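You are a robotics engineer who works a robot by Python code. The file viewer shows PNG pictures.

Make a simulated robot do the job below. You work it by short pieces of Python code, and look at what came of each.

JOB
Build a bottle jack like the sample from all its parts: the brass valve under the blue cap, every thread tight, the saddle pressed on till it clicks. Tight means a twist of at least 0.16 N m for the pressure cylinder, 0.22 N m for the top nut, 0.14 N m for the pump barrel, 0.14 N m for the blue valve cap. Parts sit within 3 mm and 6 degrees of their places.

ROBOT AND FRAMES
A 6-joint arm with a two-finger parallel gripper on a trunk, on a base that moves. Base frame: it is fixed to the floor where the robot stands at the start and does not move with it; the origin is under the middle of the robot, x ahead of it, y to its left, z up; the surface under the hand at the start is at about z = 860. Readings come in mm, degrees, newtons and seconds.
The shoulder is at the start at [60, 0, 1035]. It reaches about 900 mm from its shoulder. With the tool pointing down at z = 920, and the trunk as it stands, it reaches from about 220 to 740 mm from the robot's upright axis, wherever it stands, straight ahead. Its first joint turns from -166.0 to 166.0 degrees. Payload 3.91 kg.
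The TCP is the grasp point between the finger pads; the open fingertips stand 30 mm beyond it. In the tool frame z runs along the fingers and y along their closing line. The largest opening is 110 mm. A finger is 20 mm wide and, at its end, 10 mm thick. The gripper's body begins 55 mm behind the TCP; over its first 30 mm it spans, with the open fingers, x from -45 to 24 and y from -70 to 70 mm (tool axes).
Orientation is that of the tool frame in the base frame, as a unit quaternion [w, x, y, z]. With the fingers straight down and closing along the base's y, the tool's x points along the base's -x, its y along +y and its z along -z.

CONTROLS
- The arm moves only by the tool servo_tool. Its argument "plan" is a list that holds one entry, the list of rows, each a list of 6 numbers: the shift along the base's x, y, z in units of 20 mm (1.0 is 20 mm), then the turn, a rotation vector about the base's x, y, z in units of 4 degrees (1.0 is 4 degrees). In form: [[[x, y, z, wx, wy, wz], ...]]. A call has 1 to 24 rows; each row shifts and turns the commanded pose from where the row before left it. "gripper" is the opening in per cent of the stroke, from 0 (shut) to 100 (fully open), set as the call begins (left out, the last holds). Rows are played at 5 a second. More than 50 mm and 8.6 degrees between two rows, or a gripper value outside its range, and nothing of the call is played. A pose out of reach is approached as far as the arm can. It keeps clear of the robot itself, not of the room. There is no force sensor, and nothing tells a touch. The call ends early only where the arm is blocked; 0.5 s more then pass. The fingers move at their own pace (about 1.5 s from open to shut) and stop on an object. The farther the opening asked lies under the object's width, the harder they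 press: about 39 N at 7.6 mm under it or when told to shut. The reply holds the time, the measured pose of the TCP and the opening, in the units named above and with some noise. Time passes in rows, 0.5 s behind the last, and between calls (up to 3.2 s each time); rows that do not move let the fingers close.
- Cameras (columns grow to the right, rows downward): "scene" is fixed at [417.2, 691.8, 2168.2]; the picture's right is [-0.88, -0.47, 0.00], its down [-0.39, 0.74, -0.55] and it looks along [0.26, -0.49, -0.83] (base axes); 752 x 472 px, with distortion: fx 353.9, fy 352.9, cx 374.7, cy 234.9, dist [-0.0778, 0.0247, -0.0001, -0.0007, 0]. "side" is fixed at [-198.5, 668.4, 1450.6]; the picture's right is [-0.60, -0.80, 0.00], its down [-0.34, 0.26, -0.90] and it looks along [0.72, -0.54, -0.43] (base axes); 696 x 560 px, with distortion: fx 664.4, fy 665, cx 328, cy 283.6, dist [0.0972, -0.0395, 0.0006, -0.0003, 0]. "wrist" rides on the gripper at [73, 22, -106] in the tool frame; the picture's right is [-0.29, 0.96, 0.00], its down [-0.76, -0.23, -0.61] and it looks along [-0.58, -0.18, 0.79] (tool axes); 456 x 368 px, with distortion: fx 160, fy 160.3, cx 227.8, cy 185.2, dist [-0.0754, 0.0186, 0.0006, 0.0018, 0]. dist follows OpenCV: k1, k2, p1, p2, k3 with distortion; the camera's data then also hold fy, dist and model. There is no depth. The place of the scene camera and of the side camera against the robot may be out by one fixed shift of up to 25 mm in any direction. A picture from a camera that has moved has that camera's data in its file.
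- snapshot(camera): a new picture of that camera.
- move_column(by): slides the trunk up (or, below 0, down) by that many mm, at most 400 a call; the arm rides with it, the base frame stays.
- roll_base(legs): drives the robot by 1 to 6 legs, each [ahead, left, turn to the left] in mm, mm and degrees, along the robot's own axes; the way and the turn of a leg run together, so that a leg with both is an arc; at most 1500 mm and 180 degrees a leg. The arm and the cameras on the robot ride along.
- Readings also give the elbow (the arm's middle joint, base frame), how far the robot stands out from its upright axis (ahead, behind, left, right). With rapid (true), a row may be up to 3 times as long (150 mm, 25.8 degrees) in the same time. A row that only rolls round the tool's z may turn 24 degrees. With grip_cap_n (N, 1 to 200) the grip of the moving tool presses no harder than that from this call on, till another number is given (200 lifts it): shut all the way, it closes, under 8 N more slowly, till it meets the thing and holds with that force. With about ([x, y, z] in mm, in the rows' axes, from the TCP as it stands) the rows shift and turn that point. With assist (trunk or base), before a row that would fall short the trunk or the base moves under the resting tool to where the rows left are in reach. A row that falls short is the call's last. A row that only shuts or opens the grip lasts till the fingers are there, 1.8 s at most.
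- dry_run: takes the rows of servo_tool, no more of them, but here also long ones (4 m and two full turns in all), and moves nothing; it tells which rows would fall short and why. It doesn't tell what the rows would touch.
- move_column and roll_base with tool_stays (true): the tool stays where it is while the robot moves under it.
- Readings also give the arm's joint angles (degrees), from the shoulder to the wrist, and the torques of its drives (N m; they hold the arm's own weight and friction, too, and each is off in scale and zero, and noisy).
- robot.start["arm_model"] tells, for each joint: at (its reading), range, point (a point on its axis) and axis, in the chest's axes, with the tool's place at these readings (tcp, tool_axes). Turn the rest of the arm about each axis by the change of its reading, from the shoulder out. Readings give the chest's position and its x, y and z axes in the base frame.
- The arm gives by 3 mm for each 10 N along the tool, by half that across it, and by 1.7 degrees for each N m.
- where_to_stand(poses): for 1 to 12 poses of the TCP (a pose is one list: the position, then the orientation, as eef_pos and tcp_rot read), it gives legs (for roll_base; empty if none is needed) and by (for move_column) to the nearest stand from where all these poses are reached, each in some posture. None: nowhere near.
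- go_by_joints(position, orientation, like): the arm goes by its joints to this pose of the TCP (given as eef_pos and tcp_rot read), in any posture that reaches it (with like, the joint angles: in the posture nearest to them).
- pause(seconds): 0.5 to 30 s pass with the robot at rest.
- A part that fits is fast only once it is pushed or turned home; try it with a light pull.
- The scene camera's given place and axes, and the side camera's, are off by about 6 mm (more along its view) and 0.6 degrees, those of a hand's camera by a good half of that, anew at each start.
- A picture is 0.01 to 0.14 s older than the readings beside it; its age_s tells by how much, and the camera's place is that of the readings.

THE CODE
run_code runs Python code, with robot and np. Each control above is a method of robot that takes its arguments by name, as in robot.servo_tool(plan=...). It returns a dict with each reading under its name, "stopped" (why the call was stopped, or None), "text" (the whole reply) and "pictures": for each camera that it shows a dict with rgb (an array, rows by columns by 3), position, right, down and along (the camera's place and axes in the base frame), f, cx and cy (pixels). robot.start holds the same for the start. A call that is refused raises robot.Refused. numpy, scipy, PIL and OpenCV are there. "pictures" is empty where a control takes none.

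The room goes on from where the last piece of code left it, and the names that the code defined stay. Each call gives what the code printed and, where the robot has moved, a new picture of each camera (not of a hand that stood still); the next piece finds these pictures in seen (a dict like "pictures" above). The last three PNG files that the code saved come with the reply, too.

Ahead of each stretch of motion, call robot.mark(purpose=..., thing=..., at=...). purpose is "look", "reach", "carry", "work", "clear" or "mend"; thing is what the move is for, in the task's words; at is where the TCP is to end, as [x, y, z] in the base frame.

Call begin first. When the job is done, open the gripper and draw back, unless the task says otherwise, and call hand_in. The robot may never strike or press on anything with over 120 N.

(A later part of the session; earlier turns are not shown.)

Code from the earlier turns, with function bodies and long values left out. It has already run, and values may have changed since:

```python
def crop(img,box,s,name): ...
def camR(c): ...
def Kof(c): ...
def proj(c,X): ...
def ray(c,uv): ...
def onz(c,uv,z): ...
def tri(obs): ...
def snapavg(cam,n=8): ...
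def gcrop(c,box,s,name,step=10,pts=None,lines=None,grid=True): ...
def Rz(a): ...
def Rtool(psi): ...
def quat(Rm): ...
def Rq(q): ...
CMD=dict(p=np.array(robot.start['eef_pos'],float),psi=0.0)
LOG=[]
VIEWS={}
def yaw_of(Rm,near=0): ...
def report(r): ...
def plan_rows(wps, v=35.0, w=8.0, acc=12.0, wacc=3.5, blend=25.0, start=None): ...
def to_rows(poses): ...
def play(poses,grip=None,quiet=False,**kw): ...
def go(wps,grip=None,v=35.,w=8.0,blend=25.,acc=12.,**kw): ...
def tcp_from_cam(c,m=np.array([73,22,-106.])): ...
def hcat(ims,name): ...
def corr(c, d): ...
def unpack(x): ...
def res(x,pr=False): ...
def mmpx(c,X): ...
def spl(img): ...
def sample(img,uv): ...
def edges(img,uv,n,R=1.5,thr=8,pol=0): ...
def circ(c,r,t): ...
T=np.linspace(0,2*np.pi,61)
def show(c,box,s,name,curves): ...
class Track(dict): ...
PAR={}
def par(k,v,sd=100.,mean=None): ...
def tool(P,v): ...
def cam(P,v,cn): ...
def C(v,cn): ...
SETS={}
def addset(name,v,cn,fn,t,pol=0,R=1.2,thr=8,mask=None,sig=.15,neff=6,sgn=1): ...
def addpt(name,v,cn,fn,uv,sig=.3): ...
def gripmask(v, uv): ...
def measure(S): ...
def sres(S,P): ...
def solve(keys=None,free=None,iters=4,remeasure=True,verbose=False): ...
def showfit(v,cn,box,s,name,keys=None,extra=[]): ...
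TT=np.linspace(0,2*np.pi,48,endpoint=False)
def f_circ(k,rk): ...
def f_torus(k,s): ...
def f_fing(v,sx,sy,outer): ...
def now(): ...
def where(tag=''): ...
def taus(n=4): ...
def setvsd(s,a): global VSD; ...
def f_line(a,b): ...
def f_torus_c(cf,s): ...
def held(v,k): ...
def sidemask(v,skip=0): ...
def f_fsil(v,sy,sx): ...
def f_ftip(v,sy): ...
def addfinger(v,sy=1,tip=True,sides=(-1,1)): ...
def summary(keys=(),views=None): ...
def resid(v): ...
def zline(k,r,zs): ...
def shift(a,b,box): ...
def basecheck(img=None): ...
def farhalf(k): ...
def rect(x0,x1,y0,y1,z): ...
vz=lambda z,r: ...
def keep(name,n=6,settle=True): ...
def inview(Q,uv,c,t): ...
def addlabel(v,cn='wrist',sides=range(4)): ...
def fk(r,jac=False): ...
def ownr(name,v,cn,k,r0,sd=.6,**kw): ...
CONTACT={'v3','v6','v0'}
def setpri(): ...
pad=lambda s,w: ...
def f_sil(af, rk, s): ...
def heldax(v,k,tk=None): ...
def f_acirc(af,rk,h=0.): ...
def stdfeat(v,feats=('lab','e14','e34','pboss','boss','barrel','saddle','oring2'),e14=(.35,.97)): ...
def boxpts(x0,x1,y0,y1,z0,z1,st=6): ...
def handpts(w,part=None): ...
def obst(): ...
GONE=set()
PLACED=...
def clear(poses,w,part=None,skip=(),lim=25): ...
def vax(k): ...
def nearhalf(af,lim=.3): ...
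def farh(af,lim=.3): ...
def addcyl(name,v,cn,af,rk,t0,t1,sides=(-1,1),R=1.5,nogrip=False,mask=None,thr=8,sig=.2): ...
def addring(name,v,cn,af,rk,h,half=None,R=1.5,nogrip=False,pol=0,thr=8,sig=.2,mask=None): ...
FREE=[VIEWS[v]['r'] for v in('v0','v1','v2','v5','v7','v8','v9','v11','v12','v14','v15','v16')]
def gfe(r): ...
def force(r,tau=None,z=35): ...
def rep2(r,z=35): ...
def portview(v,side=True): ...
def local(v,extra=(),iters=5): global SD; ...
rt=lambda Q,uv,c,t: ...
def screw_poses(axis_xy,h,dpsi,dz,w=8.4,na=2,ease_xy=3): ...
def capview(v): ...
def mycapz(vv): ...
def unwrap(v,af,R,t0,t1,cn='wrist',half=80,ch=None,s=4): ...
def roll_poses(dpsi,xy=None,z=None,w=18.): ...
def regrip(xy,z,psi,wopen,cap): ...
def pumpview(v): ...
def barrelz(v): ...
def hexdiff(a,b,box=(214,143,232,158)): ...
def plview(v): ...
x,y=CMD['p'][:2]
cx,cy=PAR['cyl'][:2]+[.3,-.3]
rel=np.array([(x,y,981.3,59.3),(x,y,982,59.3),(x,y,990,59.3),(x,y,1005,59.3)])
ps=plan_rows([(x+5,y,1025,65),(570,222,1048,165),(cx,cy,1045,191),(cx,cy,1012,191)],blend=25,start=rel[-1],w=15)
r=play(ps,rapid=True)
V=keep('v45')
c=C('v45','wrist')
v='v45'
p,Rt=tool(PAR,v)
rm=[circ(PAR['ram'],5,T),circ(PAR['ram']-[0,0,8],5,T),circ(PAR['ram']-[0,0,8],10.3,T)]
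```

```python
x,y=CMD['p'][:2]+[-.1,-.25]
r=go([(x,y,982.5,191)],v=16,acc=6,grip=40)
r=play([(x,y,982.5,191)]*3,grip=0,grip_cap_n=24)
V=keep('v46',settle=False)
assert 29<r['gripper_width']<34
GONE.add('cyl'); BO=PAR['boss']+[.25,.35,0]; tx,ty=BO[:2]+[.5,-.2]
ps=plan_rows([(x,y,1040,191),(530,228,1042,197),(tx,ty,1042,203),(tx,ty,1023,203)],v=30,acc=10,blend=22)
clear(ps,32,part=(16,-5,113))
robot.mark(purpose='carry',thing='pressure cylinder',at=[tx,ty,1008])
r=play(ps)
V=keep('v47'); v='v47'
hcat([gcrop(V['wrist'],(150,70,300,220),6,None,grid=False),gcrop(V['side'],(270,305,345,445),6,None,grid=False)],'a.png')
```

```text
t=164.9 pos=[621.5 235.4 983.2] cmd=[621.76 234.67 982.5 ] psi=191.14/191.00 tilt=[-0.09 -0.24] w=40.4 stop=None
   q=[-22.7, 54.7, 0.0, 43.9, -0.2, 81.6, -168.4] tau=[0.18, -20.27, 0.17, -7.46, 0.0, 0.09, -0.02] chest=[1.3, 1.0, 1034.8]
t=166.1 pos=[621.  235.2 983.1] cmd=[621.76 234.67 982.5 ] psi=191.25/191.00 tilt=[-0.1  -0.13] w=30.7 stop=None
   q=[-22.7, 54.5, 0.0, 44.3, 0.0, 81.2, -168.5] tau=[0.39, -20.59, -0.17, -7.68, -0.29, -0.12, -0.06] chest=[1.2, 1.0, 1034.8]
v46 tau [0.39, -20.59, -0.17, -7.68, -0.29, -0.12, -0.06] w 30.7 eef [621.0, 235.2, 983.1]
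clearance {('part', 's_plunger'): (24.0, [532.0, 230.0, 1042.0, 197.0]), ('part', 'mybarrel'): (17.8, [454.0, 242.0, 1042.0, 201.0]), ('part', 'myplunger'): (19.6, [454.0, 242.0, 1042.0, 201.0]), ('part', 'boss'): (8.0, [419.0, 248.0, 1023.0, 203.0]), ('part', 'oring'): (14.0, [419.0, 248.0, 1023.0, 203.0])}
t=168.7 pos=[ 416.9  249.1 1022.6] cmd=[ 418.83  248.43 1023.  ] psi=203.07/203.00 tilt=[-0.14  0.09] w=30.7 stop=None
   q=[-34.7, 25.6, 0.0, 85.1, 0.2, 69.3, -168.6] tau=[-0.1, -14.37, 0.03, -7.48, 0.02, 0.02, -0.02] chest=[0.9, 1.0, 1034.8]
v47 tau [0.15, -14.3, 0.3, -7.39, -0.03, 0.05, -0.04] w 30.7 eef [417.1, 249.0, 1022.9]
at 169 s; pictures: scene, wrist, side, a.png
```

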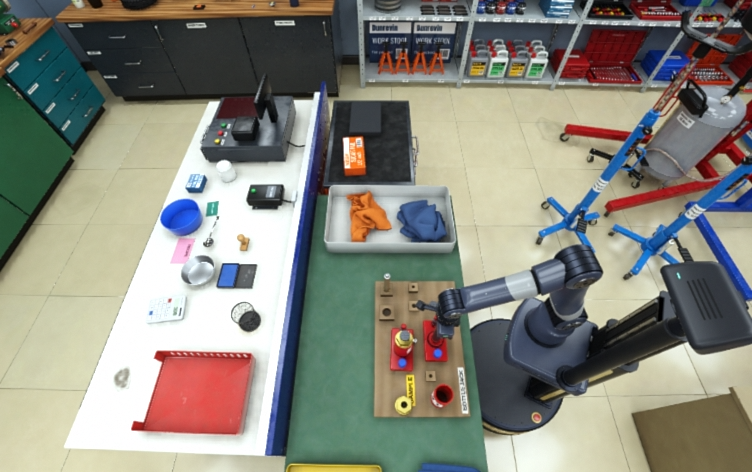

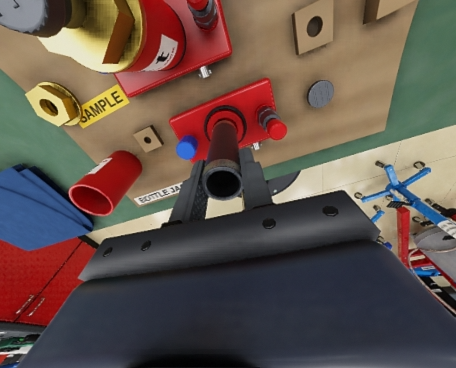

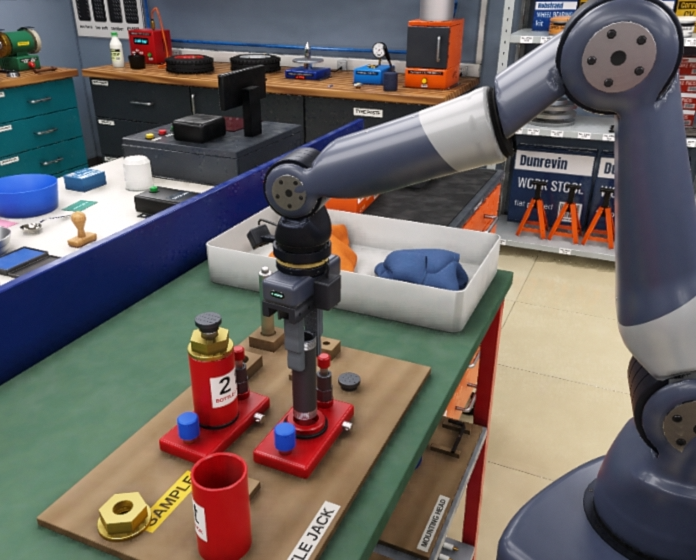

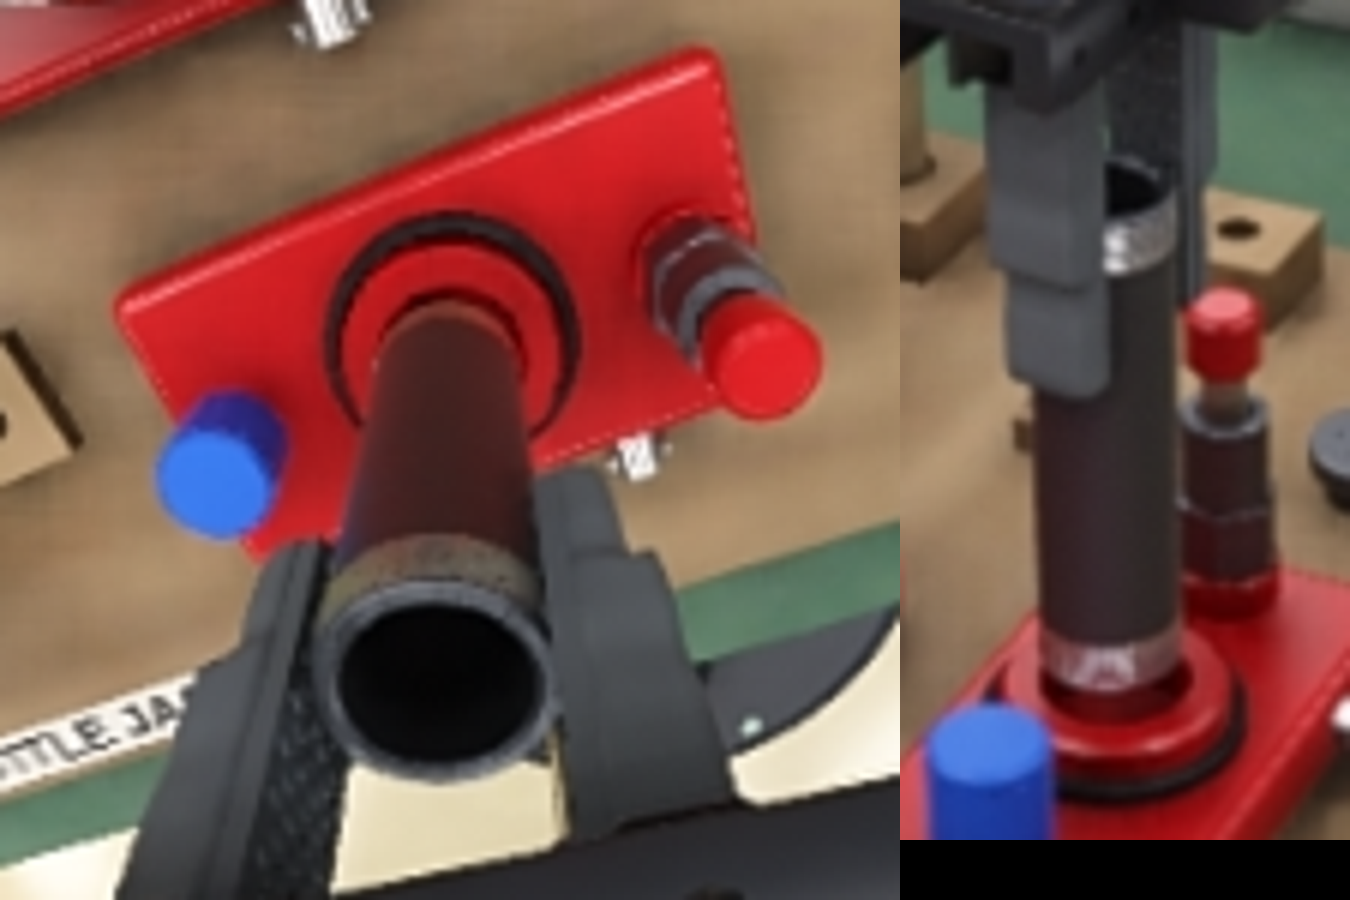

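```python
def midview(v,lab=True):
    stdfeat(v,('saddle','lab') if lab else ('saddle',))
    addset('edge12',v,'wrist',f_line('c1','c2'),np.linspace(.03,.6,30),R=2,mask=inview); addset('edge14',v,'wrist',f_line('c1','c4'),np.linspace(.02,.3,25),R=1.5,mask=inview)
    addset('edge34',v,'wrist',f_line('c4','c3'),np.linspace(.05,.95,30),R=1.5,mask=inview)
    addset('vhole',v,'wrist',f_circ('vhole','vhole_r'),TT,pol=1,R=2,mask=inview); addset('bhole',v,'wrist',f_circ('bhole','bhole_r'),TT,pol=1,R=2,mask=inview)
    if 'nut' not in GONE: addset('nut_i',v,'wrist',f_circ('nut','nut_ri'),TT,pol=1,R=1.5,sig=.25,mask=inview)
    p,Rt=tool(PAR,v); sy=int(np.sign((C(v,'side')['position']-p)@Rt[:,1])); addfinger(v,sy=sy)
par('boss2',BO,[.5,.5,.15]); par('oring3',PAR['oring2']+[.25,.35,0],[.7,.7,.15])
for vv in('v42','v43'):
    ownr('boss2_i',vv,'wrist','boss2',16.7,.2,pol=1,R=1.5,sig=.3); addset('oring3',vv,'wrist',f_torus('oring3',1),TT,pol=1,R=1.5,sig=.25,mask=lambda Q,uv,c,t:~farhalf('oring2')(Q,uv,c,t))
ownr('boss2_i','v45','side','boss2',16.5,.3,pol=1); addset('oring3','v45','side',f_torus('oring3',1),TT,pol=1,mask=lambda Q,uv,c,t:(uv[:,1]>419)&(uv[:,0]>298))
v='v47'; midview(v)
addset('oring3',v,'wrist',f_torus('oring3',1),TT,pol=1,R=1.5,sig=.25,mask=lambda Q,uv,c,t:uv[:,1]<134)
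par('h_cyl',[-.2,0,-4.6],[1,.5,.7]); par('t_cyl',[0,0],[1,.5]); ax=heldax(v,'h_cyl','t_cyl'); par('hc_ri',12.4,.3); par('cyl_L',117.3,.7); par('cyl_rb',15.5,.4)
addring('hc_i',v,'wrist',ax,'hc_ri',0.,nogrip=True,pol=1)
addcyl('hc',v,'side',ax,'cyl_R',55,104,R=2); addcyl('hc',v,'wrist',ax,'cyl_R',45,104,R=2,nogrip=True)
addring('hc_b',v,'side',ax,'cyl_rb','cyl_L','near',R=2); addring('hc_b',v,'wrist',ax,'cyl_rb','cyl_L','near',R=1.5,nogrip=True)
setpri(); SD=solve([k for k in SETS if k[1]==v or k[0] in('boss2_i','oring3')],free={'pose_v47','boss2','oring3','h_cyl','t_cyl','hc_ri','cyl_L','cyl_rb'}|{k for k in PAR if k.startswith('r_boss2') or (k.startswith('r_') and '_v47_' in k)},iters=6)
summary(['boss','boss2','oring2','oring3','h_cyl','t_cyl','cyl_L'],[v]); resid(v)
a,u=ax(PAR); print('end - boss',a+PAR['cyl_L'][0]*u-PAR['boss2'],'axis',u*100)
ex=[circ(PAR['boss2'],16.7,T),circ(PAR['boss2'],25,T)]
hcat([showfit(v,'wrist',(195,98,255,205),8,None,extra=ex),showfit(v,'side',(280,350,335,445),9,None,extra=ex)],'a.png')
```

```text
boss [418.08 248.28 901.17] None
boss2 [418.8  248.2  901.45] [0.14 0.13 0.11]
oring2 [418.66 248.14 892.84] None
oring3 [418.85 248.67 892.84] [0.11 0.1  0.11]
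h_cyl [ 1.15  0.48 -4.46] [0.31 0.14 0.42]
t_cyl [ 0.12 -0.19] [0.21 0.12]
cyl_L [116.53] [0.47]
v47 fit [ 417.46  248.44 1023.58] fit-cmd [-1.37  0.    0.58] dpsi 0.20 tilt [-0.05  0.1 ] cam-cmd [-2.01 -0.45  0.95] eef-cmd [-1.73  0.57 -0.1 ]
('lab0', 'v47', 'wrist') 0 [] | ('lab1', 'v47', 'wrist') 23 0.08 0.42 | ('lab2', 'v47', 'wrist') 12 -0.20 0.03 | ('lab3', 'v47', 'wrist') 18 0.00 0.42 | ('saddle', 'v47', 'wrist') 48 -0.10 0.24 | ('edge12', 'v47', 'wrist') 22 -0.01 0.11 | ('edge14', 'v47', 'wrist') 25 -0.09 0.09 | ('edge34', 'v47', 'wrist') 17 -0.11 0.39 | ('vhole', 'v47', 'wrist') 48 0.09 0.10 | ('bhole', 'v47', 'wrist') 48 -0.01 0.08 | ('nut_i', 'v47', 'wrist') 48 0.07 0.10 | ('fsil-1-1', 'v47', 'side') 8 -0.24 0.16 | ('fsil-11', 'v47', 'side') 8 0.08 0.06 | ('ftip-1', 'v47', 'side') 8 0.14 0.27 | ('oring3', 'v47', 'wrist') 29 0.16 0.17 | ('hc_i', 'v47', 'wrist') 48 0.02 0.53 | ('hc_s-1', 'v47', 'side') 11 0.47 0.50 | ('hc_s1', 'v47', 'side') 12 -0.14 0.15 | ('hc_s-1', 'v47', 'wrist') 12 0.02 0.48 | ('hc_s1', 'v47', 'wrist') 12 0.48 0.61 | ('hc_b', 'v47', 'side') 20 -0.09 0.56 | ('hc_b', 'v47', 'wrist') 20 -0.05 0.22 | 
end - boss [-0.13  0.89 10.06] axis [  -0.03    0.57 -100.  ]
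at 169 s; pictures: a.png
```

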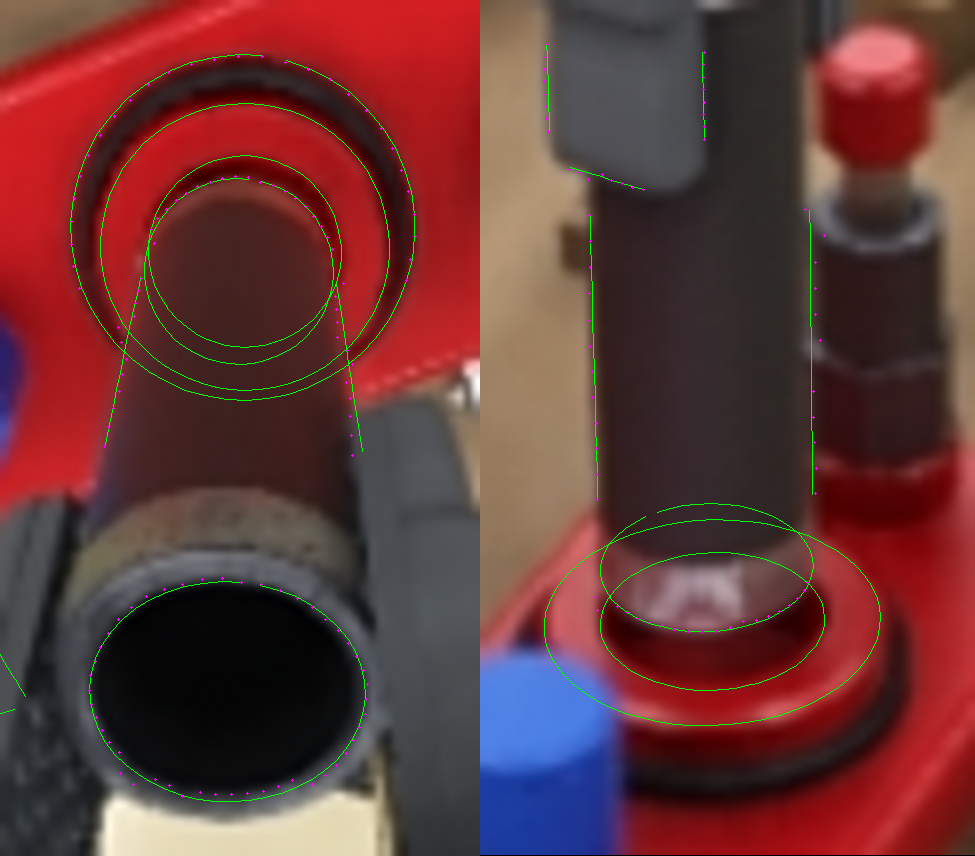

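```python
FREE+= [VIEWS[v]['r'] for v in('v31','v33','v41','v42','v43','v45')]
A=np.array([gfe(r) for r in FREE]); TA=np.array([r['joint torques'] for r in FREE])
G2=np.linalg.lstsq(A,TA[:,1],rcond=None)[0]; G4=np.linalg.lstsq(A[:,1:],TA[:,3],rcond=None)[0]; TM=TA.mean(0)
print('weight',force(VIEWS['v47']['r'],z=110))
x,y=CMD['p'][:2]+[0,-.6]
r=go([(x,y,1018,203),(x,y,1009.5,203)],v=4,acc=2,blend=2); rep2(r,110); p,_=where()
if force(r,z=110)[2]<2.5:
    r=go([(x,y,1004.3,203)],v=3,acc=2); rep2(r,110); where()
V=keep('v48',settle=False)
hcat([gcrop(V['wrist'],(195,98,255,205),7,None,grid=False),gcrop(V['side'],(280,350,335,445),8,None,grid=False)],'a.png')
```

```text
weight [-0.06  0.06 -2.64 -0.02]
t=170.8 pos=[ 417.2  246.9 1009.7] cmd=[ 418.83  247.83 1009.5 ] psi=203.07/203.00 tilt=[-0.11 -0.02] w=30.7 stop=None
   q=[-34.5, 26.5, 0.0, 86.4, 0.2, 67.1, -168.7] tau=[-0.11, -13.97, 0.17, -7.38, -0.02, -0.01, 0.0] chest=[0.9, 2.0, 1034.8]
   F,Tz [-0.22 -0.13 -2.1   0.02]
 true [ 416.99  246.93 1010.46] err [-1.84 -0.9   0.96] psi 203.17 tilt [-0.17  0.12]
t=171.5 pos=[ 418.3  248.4 1007.6] cmd=[ 418.83  247.83 1004.3 ] psi=203.18/203.00 tilt=[-0.14  0.09] w=30.7 stop=None
   q=[-34.6, 26.7, 0.0, 86.4, 0.0, 66.9, -168.5] tau=[-1.11, -10.86, -0.01, -6.48, 0.2, -0.69, 0.01] chest=[0.5, 1.7, 1035.0]
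   F,Tz [-1.5  -2.17  5.19  0.01]
 true [ 416.96  247.34 1007.16] err [-1.87 -0.49  2.86] psi 203.19 tilt [-0.09  0.03]
v48 tau [-1.11, -10.86, -0.01, -6.48, 0.2, -0.69, 0.01] w 30.7 eef [418.3, 248.4, 1007.6]
at 172 s; pictures: scene, wrist, side, a.png
```

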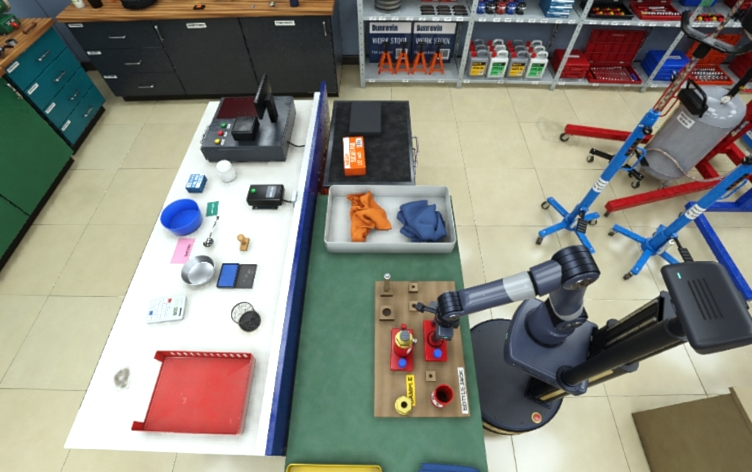

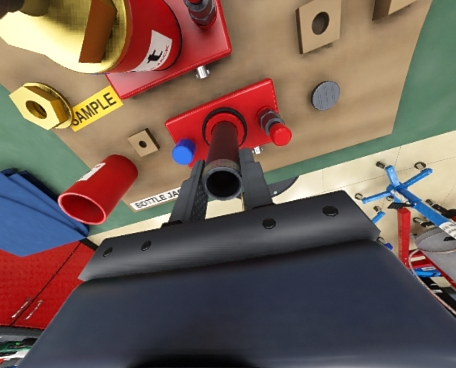

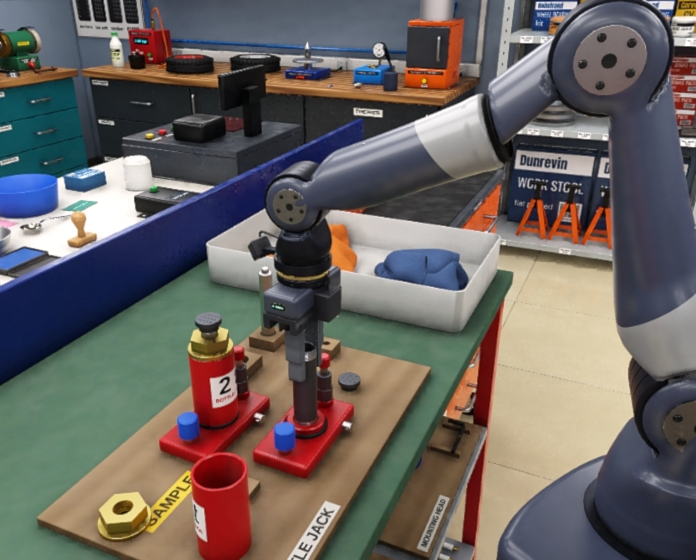

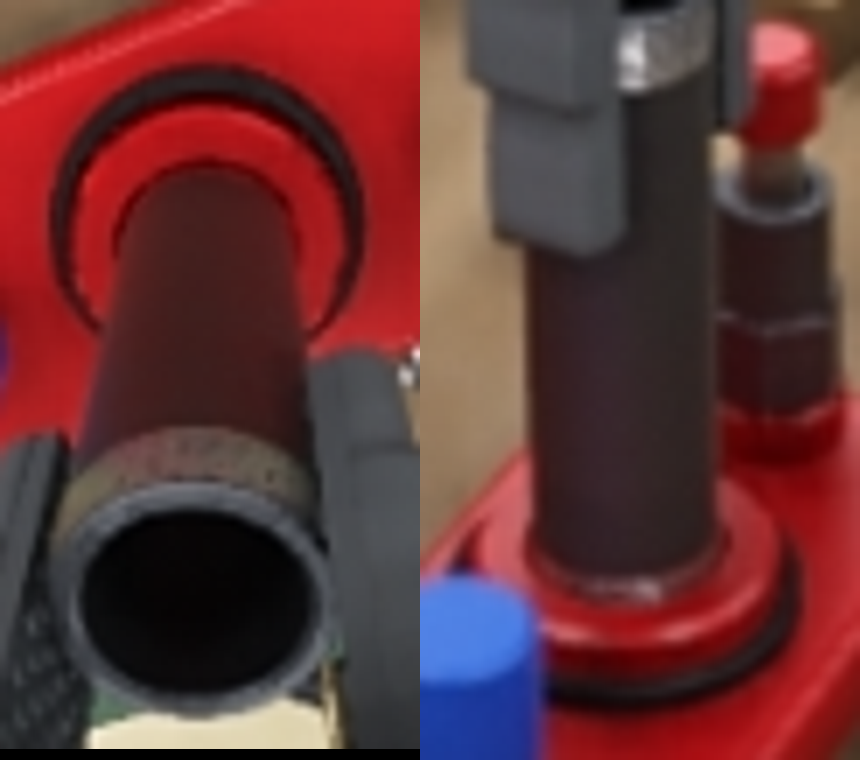

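```python
hC=np.array([1.0,.35]); AX=CMD['p'][:2]+(Rtool(203)@np.r_[hC,0])[:2]+[-.35,-.5]; print(AX)
robot.mark(purpose='work',thing='pressure cylinder',at=[*AX,1002.5])
ps=screw_poses(AX,hC,-130,-.2,w=14); clear(ps,32)
r=play(ps,rapid=True); rep2(r,60); where()
V=keep('v49',settle=False); basecheck(V['side']['rgb'])
hcat([gcrop(V['wrist'],(195,98,255,205),7,None,grid=False),gcrop(V['side'],(280,350,335,445),8,None,grid=False)],'a.png')
```

```text
[419.54 247.4 ]
clearance {('fing', 'myplunger'): (19.7, [419.0, 248.0, 1004.0, 188.0])}
t=174.1 pos=[ 419.3  249.4 1007.7] cmd=[ 420.17  248.25 1004.1 ] psi=73.17/73.00 tilt=[0.02 0.16] w=30.6 stop=None
   q=[-34.7, 26.9, 0.0, 86.2, 0.1, 66.7, -38.5] tau=[-0.09, -12.89, -0.03, -4.57, -0.14, 0.67, 0.01] chest=[0.9, 2.0, 1034.8]
   F,Tz [1.73 1.73 1.6  0.02]
 true [ 419.94  250.95 1007.2 ] err [-0.23  2.7   3.1 ] psi 73.18 tilt [0.17 0.2 ]
v49 tau [-0.09, -12.89, -0.03, -4.57, -0.14, 0.67, 0.01] w 30.6 eef [419.3, 249.4, 1007.7]
{'port': (19.63, 7.78), 'corner1': (-0.67, -0.38), 'corner2': (-0.89, -0.16), 'knob': (-0.42, -0.01), 'corner3': (-0.15, -0.02), 'scap': (-0.12, 0.01), 'saddle': (-0.06, -0.03)}
at 174 s; pictures: scene, wrist, side, a.png
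```

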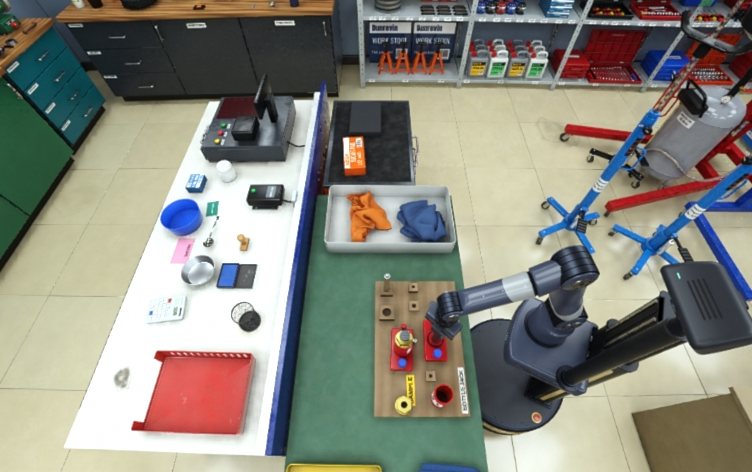

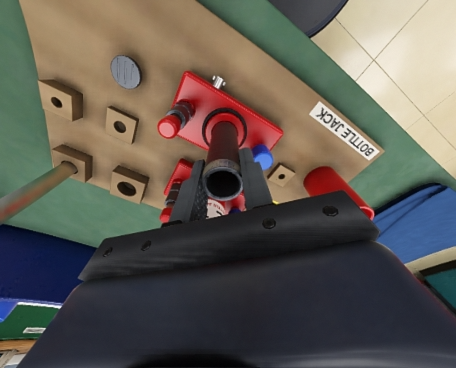

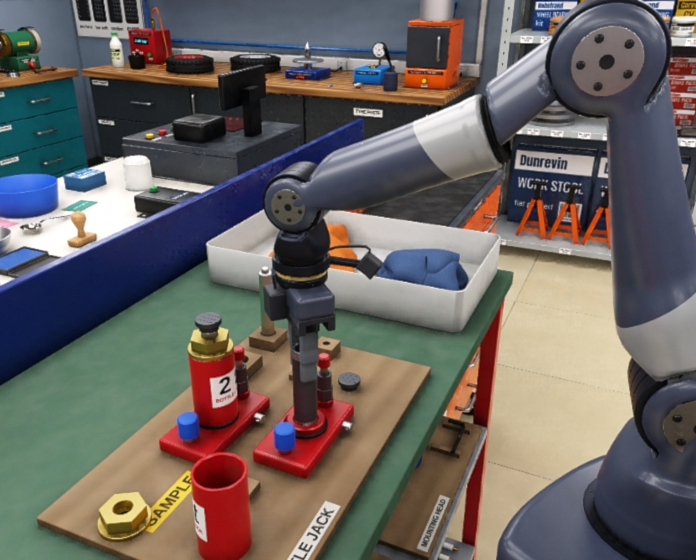

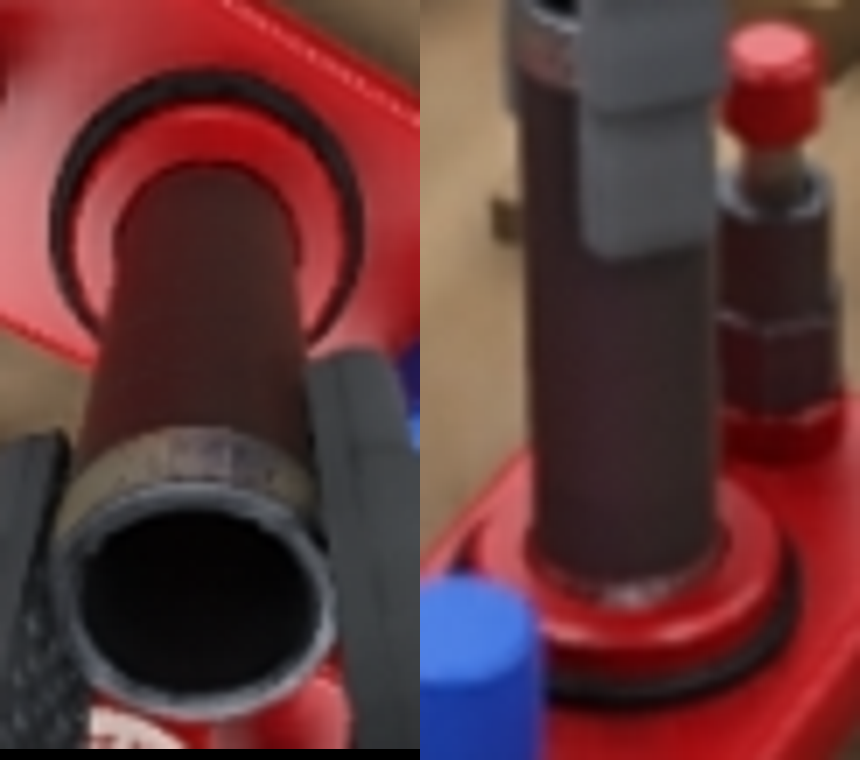

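```python
def cylview(v,show=False):
    CONTACT.add(v); midview(v)
    local(v); summary([],[v])
    k='hc'+v; t='tc'+v; par(k,PAR['h_cyl'],[1.5,.7,.7]); par(t,[0,0],[1,.5]); ax=heldax(v,k,t)
    addring('hc_i',v,'wrist',ax,'hc_ri',0.,nogrip=True,pol=1); addcyl('hc',v,'side',ax,'cyl_R',55,98,R=2); addcyl('hc',v,'wrist',ax,'cyl_R',45,98,R=2,nogrip=True)
    solve([q for q in SETS if q[1]==v and q[0][:2]=='hc'],free={k,t},iters=5); a,u=ax(PAR); print('h',PAR[k],PAR[t],'top',a,'foot',a+110*u)
for v in('v48','v49'): cylview(v)
hcat([showfit('v49','wrist',(0,0,400,240),3,None),showfit('v49','side',(280,320,335,445),6,None)],'a.png')
```

```text
v48 fit [ 417.55  247.8  1007.88] fit-cmd [-1.28 -0.03  3.58] dpsi 0.19 tilt [-0.04 -0.05] cam-cmd [-1.96 -0.61  2.81] eef-cmd [-0.53  0.57  3.3 ]
h [ 0.74  0.29 -3.47] [ 0.31 -0.38] top [ 418.35  247.84 1011.35] foot [418.53 248.64 901.35]
v49 fit [ 419.12  249.57 1007.37] fit-cmd [-1.04  1.32  3.27] dpsi 0.24 tilt [0.12 0.06] cam-cmd [-0.27  2.83  3.05] eef-cmd [-0.87  1.15  3.6 ]
h [ 0.95  0.39 -3.79] [ 0.63 -0.29] top [ 418.47  248.77 1011.15] foot [418.89 247.57 901.16]
at 174 s; pictures: a.png
```

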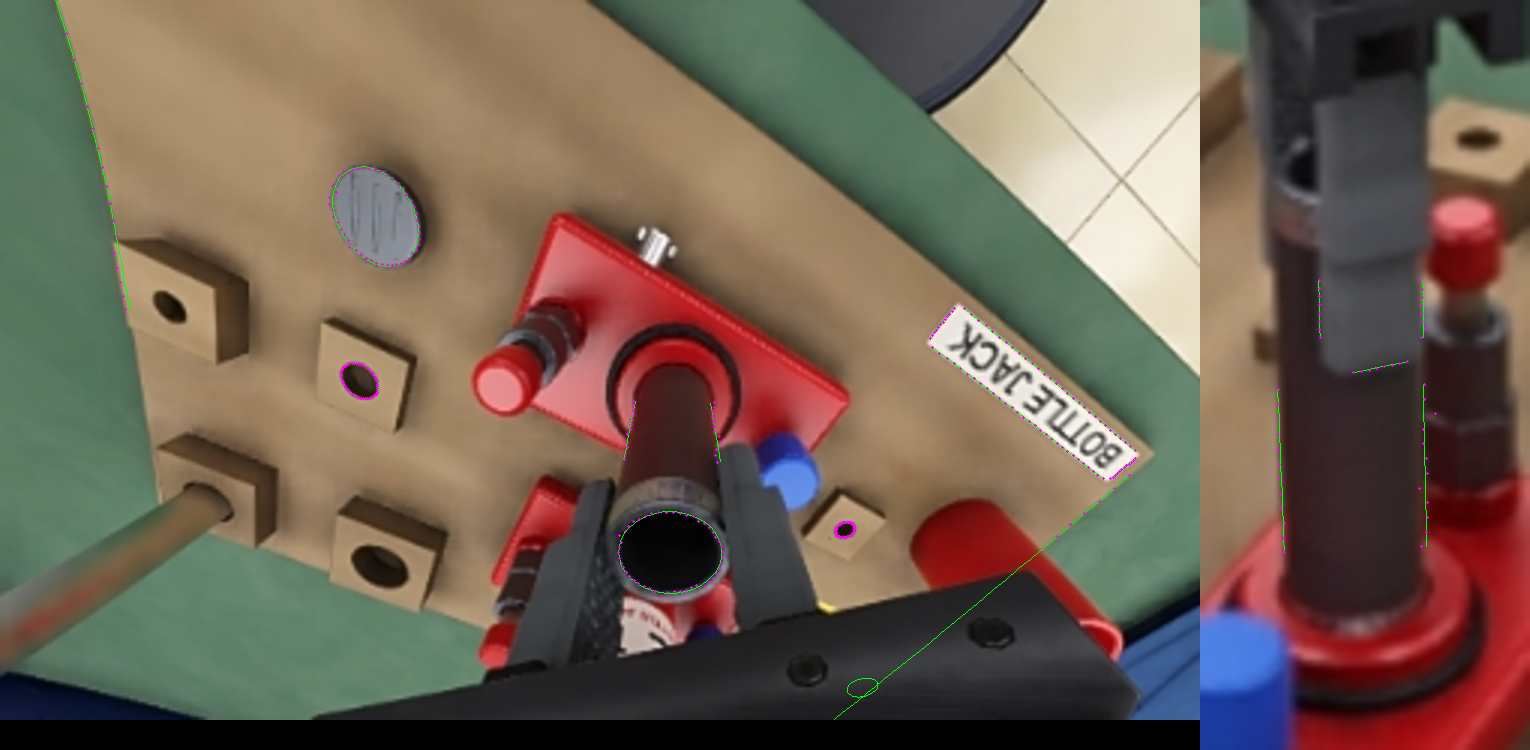

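```python
AX=np.array([419.7,248.0]); 
ps=screw_poses(AX,hC,-207,-0.4,w=15.)
print(len(ps),ps[0],ps[-1]); clear(ps,31,skip=('boss','oring'))
robot.mark(purpose='work',thing='pressure cylinder',at=ps[-1,:3].round(1).tolist())
r=play(ps,rapid=True); rep2(r,z=60); where()
V=keep('v50',settle=False); basecheck(V['side']['rgb'])
```

```text
15 [ 420.32  248.37 1004.09   65.61] [ 418.75  247.52 1003.7  -134.  ]
clearance {('fing', 'myplunger'): (19.1, [421.0, 248.0, 1004.0, 2.0])}
t=177.5 pos=[ 417.4  247.4 1007.7] cmd=[ 418.75  247.52 1003.7 ] psi=-133.84/-134.00 tilt=[0. 0.] w=30.6 stop=None
   q=[-34.6, 26.7, 0.0, 86.6, 0.0, 66.6, 168.5] tau=[-1.22, -13.17, 0.14, -6.7, 0.38, 0.05, 0.05] chest=[1.0, 1.8, 1034.8]
   F,Tz [ 0.92 -1.47 -0.23  0.06]
 true [ 416.72  246.99 1006.18] err [-2.04 -0.53  2.48] psi -133.84 tilt [-0.04 -0.13]
v50 tau [-1.22, -13.17, 0.14, -6.7, 0.38, 0.05, 0.05] w 30.6 eef [417.4, 247.4, 1007.7]
{'port': (19.78, 7.82), 'corner1': (-0.68, -0.35), 'corner2': (-0.85, -0.11), 'knob': (-0.38, 0.02), 'corner3': (-0.12, -0.02), 'scap': (-0.12, 0.01), 'saddle': (-0.03, -0.01)}
at 178 s; pictures: scene, wrist, side
```

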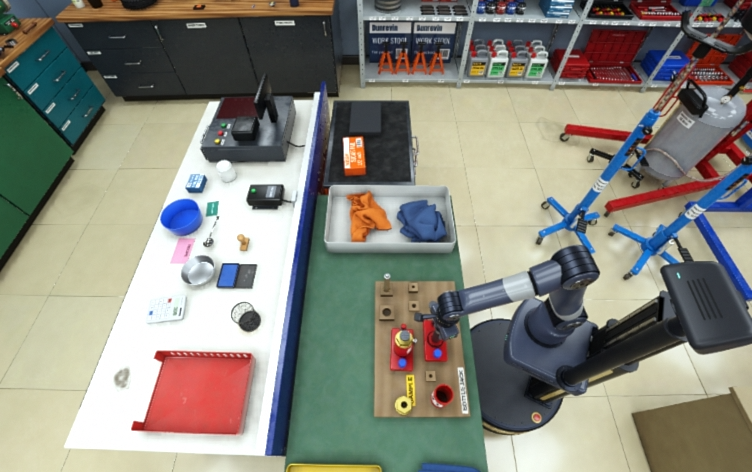

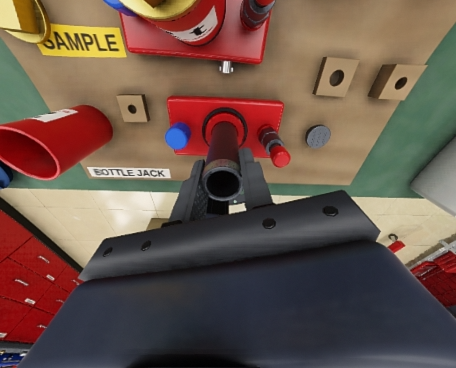

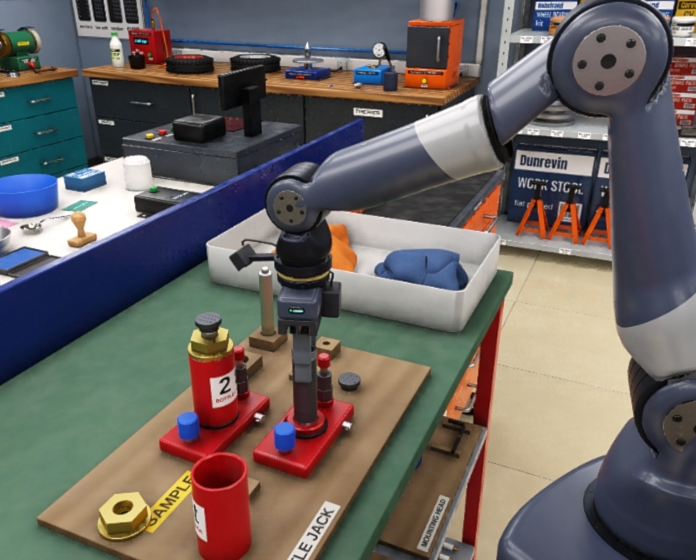

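```python
cylview('v50')
for v in ['v48','v49']:
    a,u=heldax(v,'hc'+v,'tc'+v)(PAR); print(v,a,a+110*u, tool(PAR,v)[0]-VIEWS[v]['cmd'][:3])
```

```text
v50 fit [ 417.67  247.29 1006.51] fit-cmd [-1.09 -0.23  2.81] dpsi 0.10 tilt [ 0.05 -0.06] cam-cmd [-2.07 -0.67  2.43] eef-cmd [-1.35 -0.12  4.  ]
h [ 0.85  0.19 -3.46] [ 0.29 -0.3 ] top [ 418.39  247.78 1009.98] foot [418.47 248.47 899.98]
v48 [ 418.35  247.84 1011.35] [418.53 248.64 901.35] [-1.28 -0.03  3.58]
v49 [ 418.47  248.77 1011.15] [418.89 247.57 901.16] [-1.04  1.32  3.27]
at 178 s; pictures: none, as the robot has not moved
```

```python
XC=np.array([419.6,248.1])
robot.mark(purpose='work',thing='pressure cylinder',at=[419.6,248.1,1004.0])
r=regrip(XC,1005.9,203,42,24); rep2(r,z=60)
if not r['stopped']:
    r=play(roll_poses(-337,z=1004.0,w=20.)); rep2(r,z=60); where()
    V=keep('v51',settle=False); basecheck(V['side']['rgb']); cylview('v51')
```

```text
t=182.2 pos=[ 417.5  247.6 1008.3] cmd=[ 419.6  248.1 1005.9] psi=203.07/203.00 tilt=[0.11 0.02] w=31.4 stop=None
   q=[-34.7, 26.7, 0.0, 86.5, 0.0, 66.8, -168.4] tau=[-1.32, -12.37, -0.12, -6.26, 0.14, 0.14, -0.01] chest=[0.9, 1.7, 1034.9]
   F,Tz [ 0.76 -0.7   1.23 -0.01]
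t=186.4 pos=[ 418.7  247.9 1007.2] cmd=[ 419.6  248.1 1004. ] psi=-133.95/-134.00 tilt=[-0.06 -0.15] w=31.3 stop=None
   q=[-34.6, 26.9, 0.0, 86.5, 0.0, 66.7, 168.5] tau=[-1.12, -12.32, -0.13, -5.8, 0.37, 0.0, -0.06] chest=[0.8, 1.8, 1034.8]
   F,Tz [ 0.83 -1.58  2.37 -0.05]
 true [ 418.09  247.44 1006.55] err [-1.51 -0.66  2.55] psi -133.80 tilt [-0.08 -0.18]
v51 tau [-1.12, -12.32, -0.13, -5.8, 0.37, 0.0, -0.06] w 31.3 eef [418.7, 247.9, 1007.2]
{'port': (19.68, 7.89), 'corner1': (-0.7, -0.33), 'corner2': (-0.87, -0.11), 'knob': (-0.42, 0.1), 'corner3': (-0.12, 0.04), 'scap': (-0.12, 0.03), 'saddle': (-0.07, -0.01)}
v51 fit [ 418.09  247.84 1006.35] fit-cmd [-1.51 -0.26  2.35] dpsi 0.20 tilt [ 0.02 -0.1 ] cam-cmd [-1.54 -0.79  2.5 ] eef-cmd [-0.9 -0.2  3.2]
h [ 0.7   0.43 -3.66] [-0.03 -0.46] top [ 418.89  248.05 1010.01] foot [418.25 248.43 900.01]
at 186 s; pictures: scene, wrist, side
```

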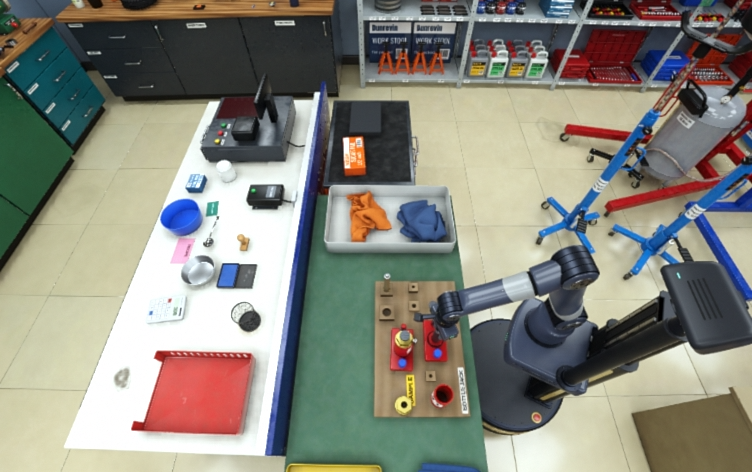

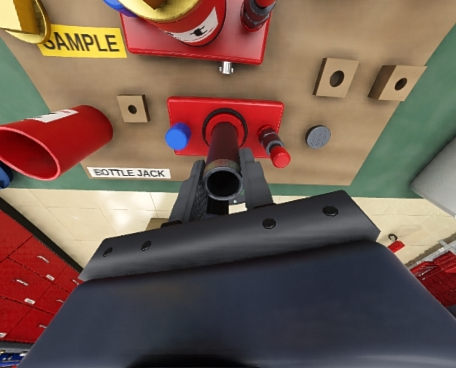

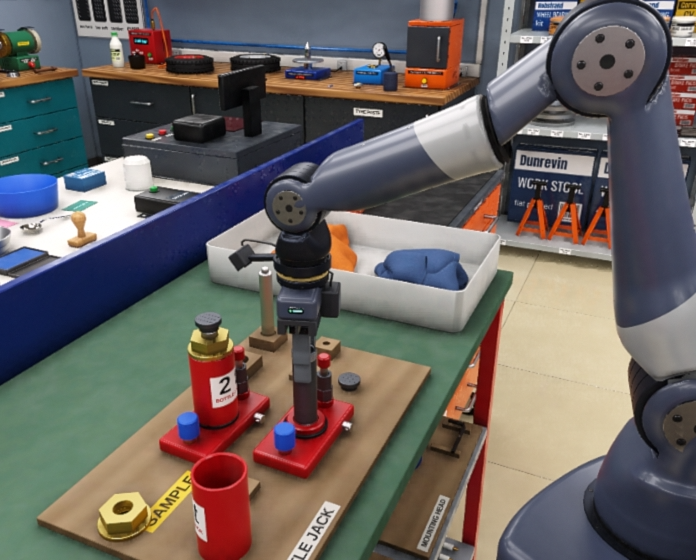

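```python
ims=[showfit(v,'wrist',(190,95,260,215),7,None) for v in ['v50','v51']]
hcat(ims,'a.png')
ims=[gcrop(C(v,'wrist'),(190,95,260,215),7,None,grid=False) for v in ['v50','v51']]
hcat(ims,'b.png')
ims=[gcrop(C(v,'side'),(270,330,345,450),5,None,grid=False) for v in ['v48','v49','v50','v51']]
hcat(ims,'c.png')
for L in LOG[-12:]: print(L['cmd'],L['r']['eef_pos'],L['r']['gripper_width'],L['r']['joint torques'])
```

```text
[ 444.41  197.07 1005.     59.3 ] [443.7, 198.2, 1005.3] 45.9 [-0.56, -13.16, 0.0, -5.94, -0.02, 0.13, -0.01]
[ 621.86  234.92 1012.    191.  ] [621.6, 235.9, 1011.5] 45.9 [0.08, -21.07, 0.22, -6.88, -0.01, -0.05, 0.03]
[621.76 234.67 982.5  191.  ] [621.5, 235.4, 983.2] 40.4 [0.18, -20.27, 0.17, -7.46, 0.0, 0.09, -0.02]
[621.76 234.67 982.5  191.  ] [621.0, 235.2, 983.1] 30.7 [0.39, -20.59, -0.17, -7.68, -0.29, -0.12, -0.06]
[ 418.83  248.43 1023.    203.  ] [416.9, 249.1, 1022.6] 30.7 [-0.1, -14.37, 0.03, -7.48, 0.02, 0.02, -0.02]
[ 418.83  247.83 1009.5   203.  ] [417.2, 246.9, 1009.7] 30.7 [-0.11, -13.97, 0.17, -7.38, -0.02, -0.01, 0.0]
[ 418.83  247.83 1004.3   203.  ] [418.3, 248.4, 1007.6] 30.7 [-1.11, -10.86, -0.01, -6.48, 0.2, -0.69, 0.01]
[ 420.17  248.25 1004.1    73.  ] [419.3, 249.4, 1007.7] 30.6 [-0.09, -12.89, -0.03, -4.57, -0.14, 0.67, 0.01]
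[ 418.75  247.52 1003.7  -134.  ] [417.4, 247.4, 1007.7] 30.6 [-1.22, -13.17, 0.14, -6.7, 0.38, 0.05, 0.05]
[ 419.6  248.1 1005.9  203. ] [416.6, 248.2, 1007.7] 41.9 [0.22, -13.19, 0.02, -6.42, 0.06, 0.08, -0.04]
[ 419.6  248.1 1005.9  203. ] [417.5, 247.6, 1008.3] 31.4 [-1.32, -12.37, -0.12, -6.26, 0.14, 0.14, -0.01]
[ 419.6  248.1 1004.  -134. ] [418.7, 247.9, 1007.2] 31.3 [-1.12, -12.32, -0.13, -5.8, 0.37, 0.0, -0.06]
at 186 s; pictures: a.png, b.png, c.png
```

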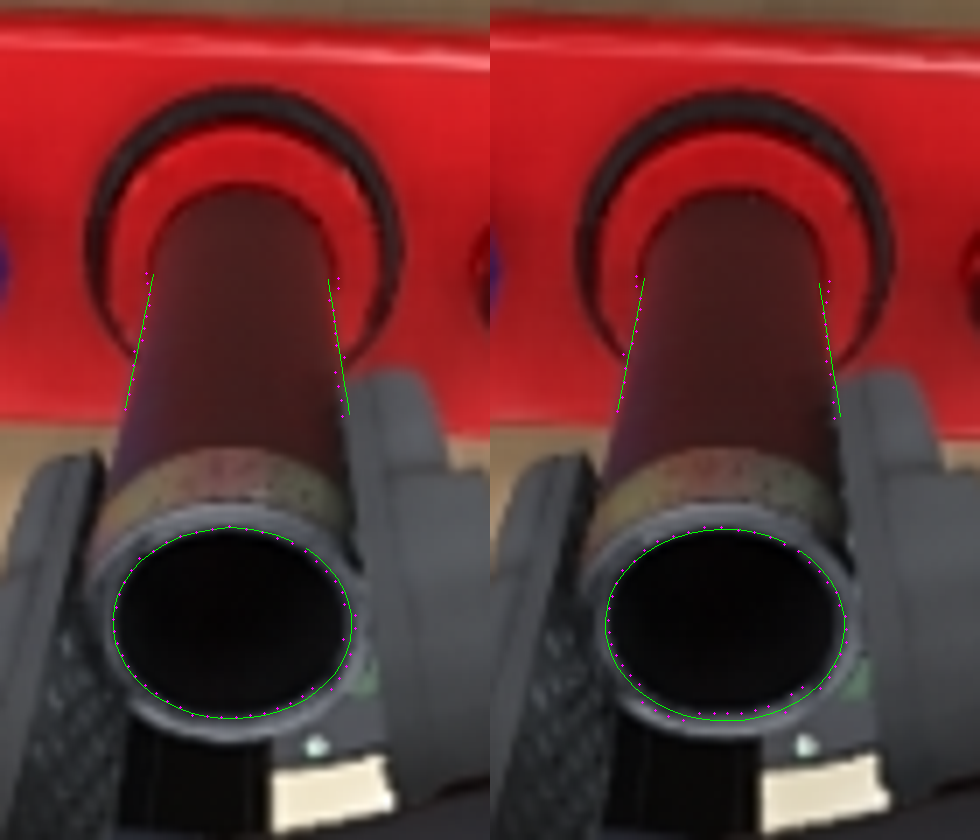

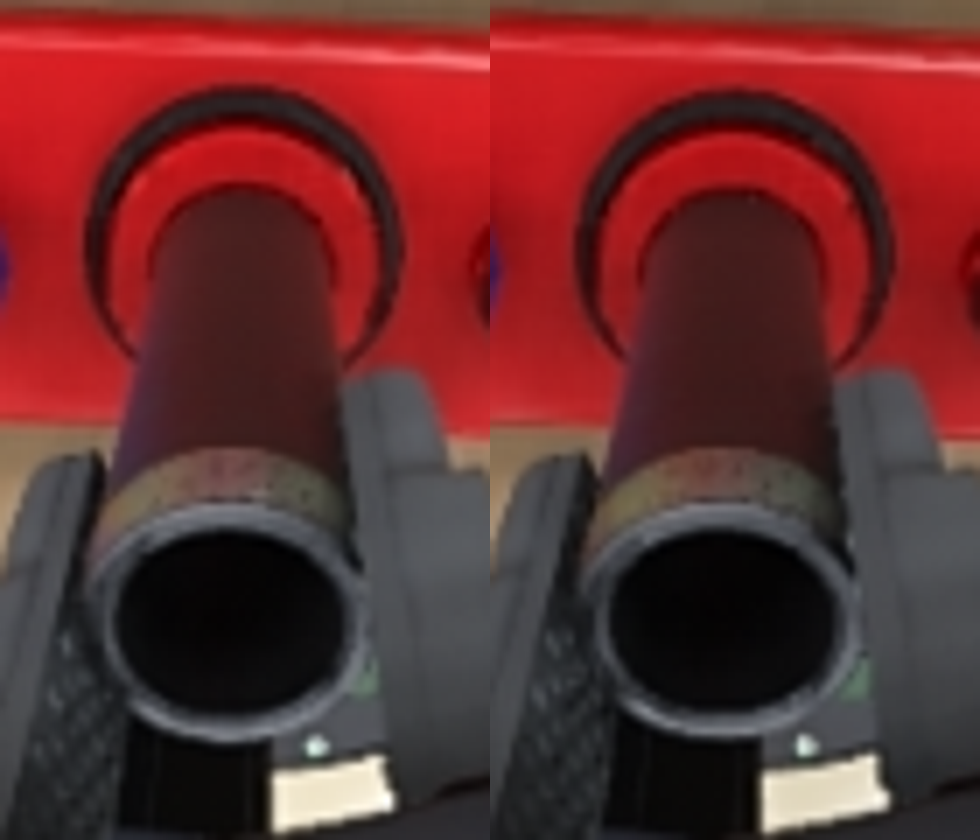

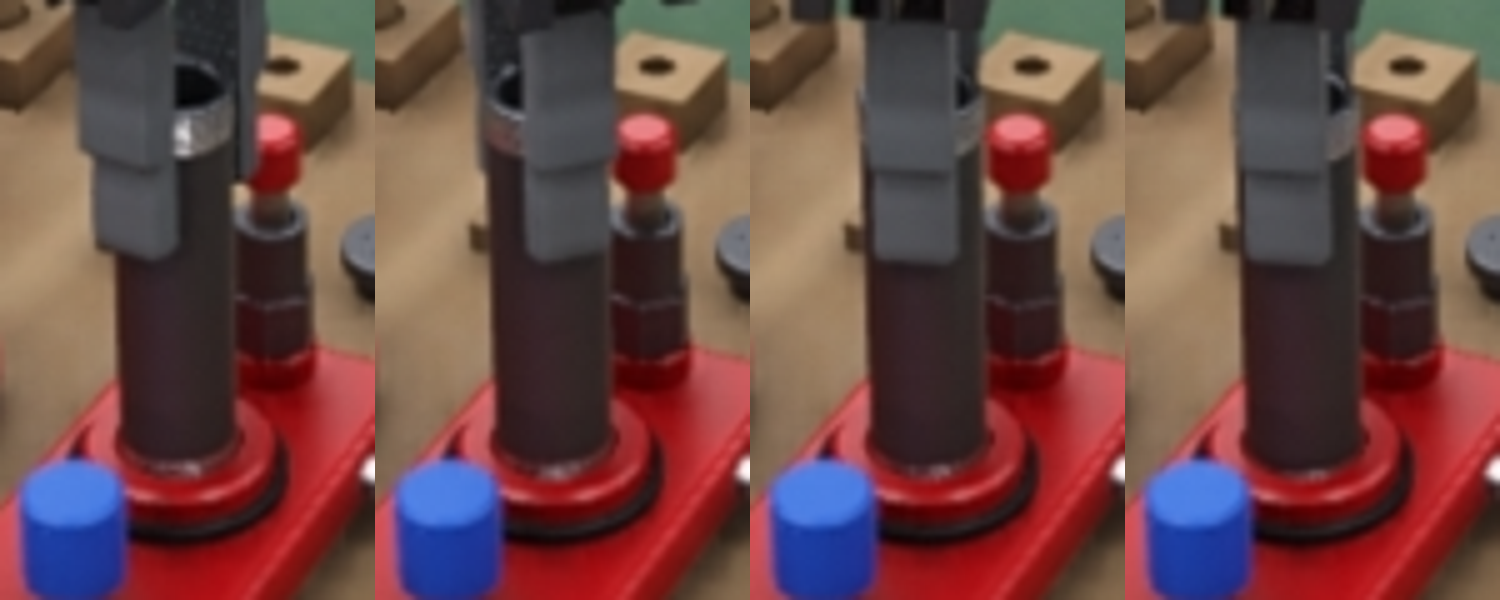

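```python
A=VIEWS['v50']['side']['rgb']; B=VIEWS['v51']['side']['rgb']
print('hand',shift(A,B,(280,280,322,335)),'wrist',shift(A,B,(275,225,330,280)),'tip',shift(A,B,(296,358,310,388)))
print('px per mm', proj(C('v50','side'),[[418.5,248,1000],[418.5,248,1001]]))
for v in ['v48','v49','v50','v51']:
    im=VIEWS[v]['side']['rgb'].astype(float)
    print(v,np.round(im[418:430,303:309,1].mean(1)))
ims=[gcrop(C(v,'side'),(285,405,325,440),9,None,grid=False) for v in ['v48','v49','v50','v51']]
hcat(ims,'c.png')
ims=[gcrop(C(v,'side'),(285,335,325,390),12,None,grid=False) for v in ['v50','v51']]
hcat(ims,'d.png')
```

```text
hand [-0.58  0.11] wrist [-0.63  0.12] tip [-0.56  0.24]
px per mm [[304.07 354.96]
 [304.06 354.29]]
v48 [34. 33. 30. 32. 60. 84. 61. 46. 28. 16. 20. 30.]
v49 [32. 31. 30. 28. 41. 69. 85. 71. 40. 17. 20. 30.]
v50 [32. 31. 31. 28. 32. 57. 61. 51. 31. 15. 20. 32.]
v51 [32. 32. 32. 30. 26. 28. 53. 54. 36. 16. 19. 31.]
at 186 s; pictures: c.png, d.png
```

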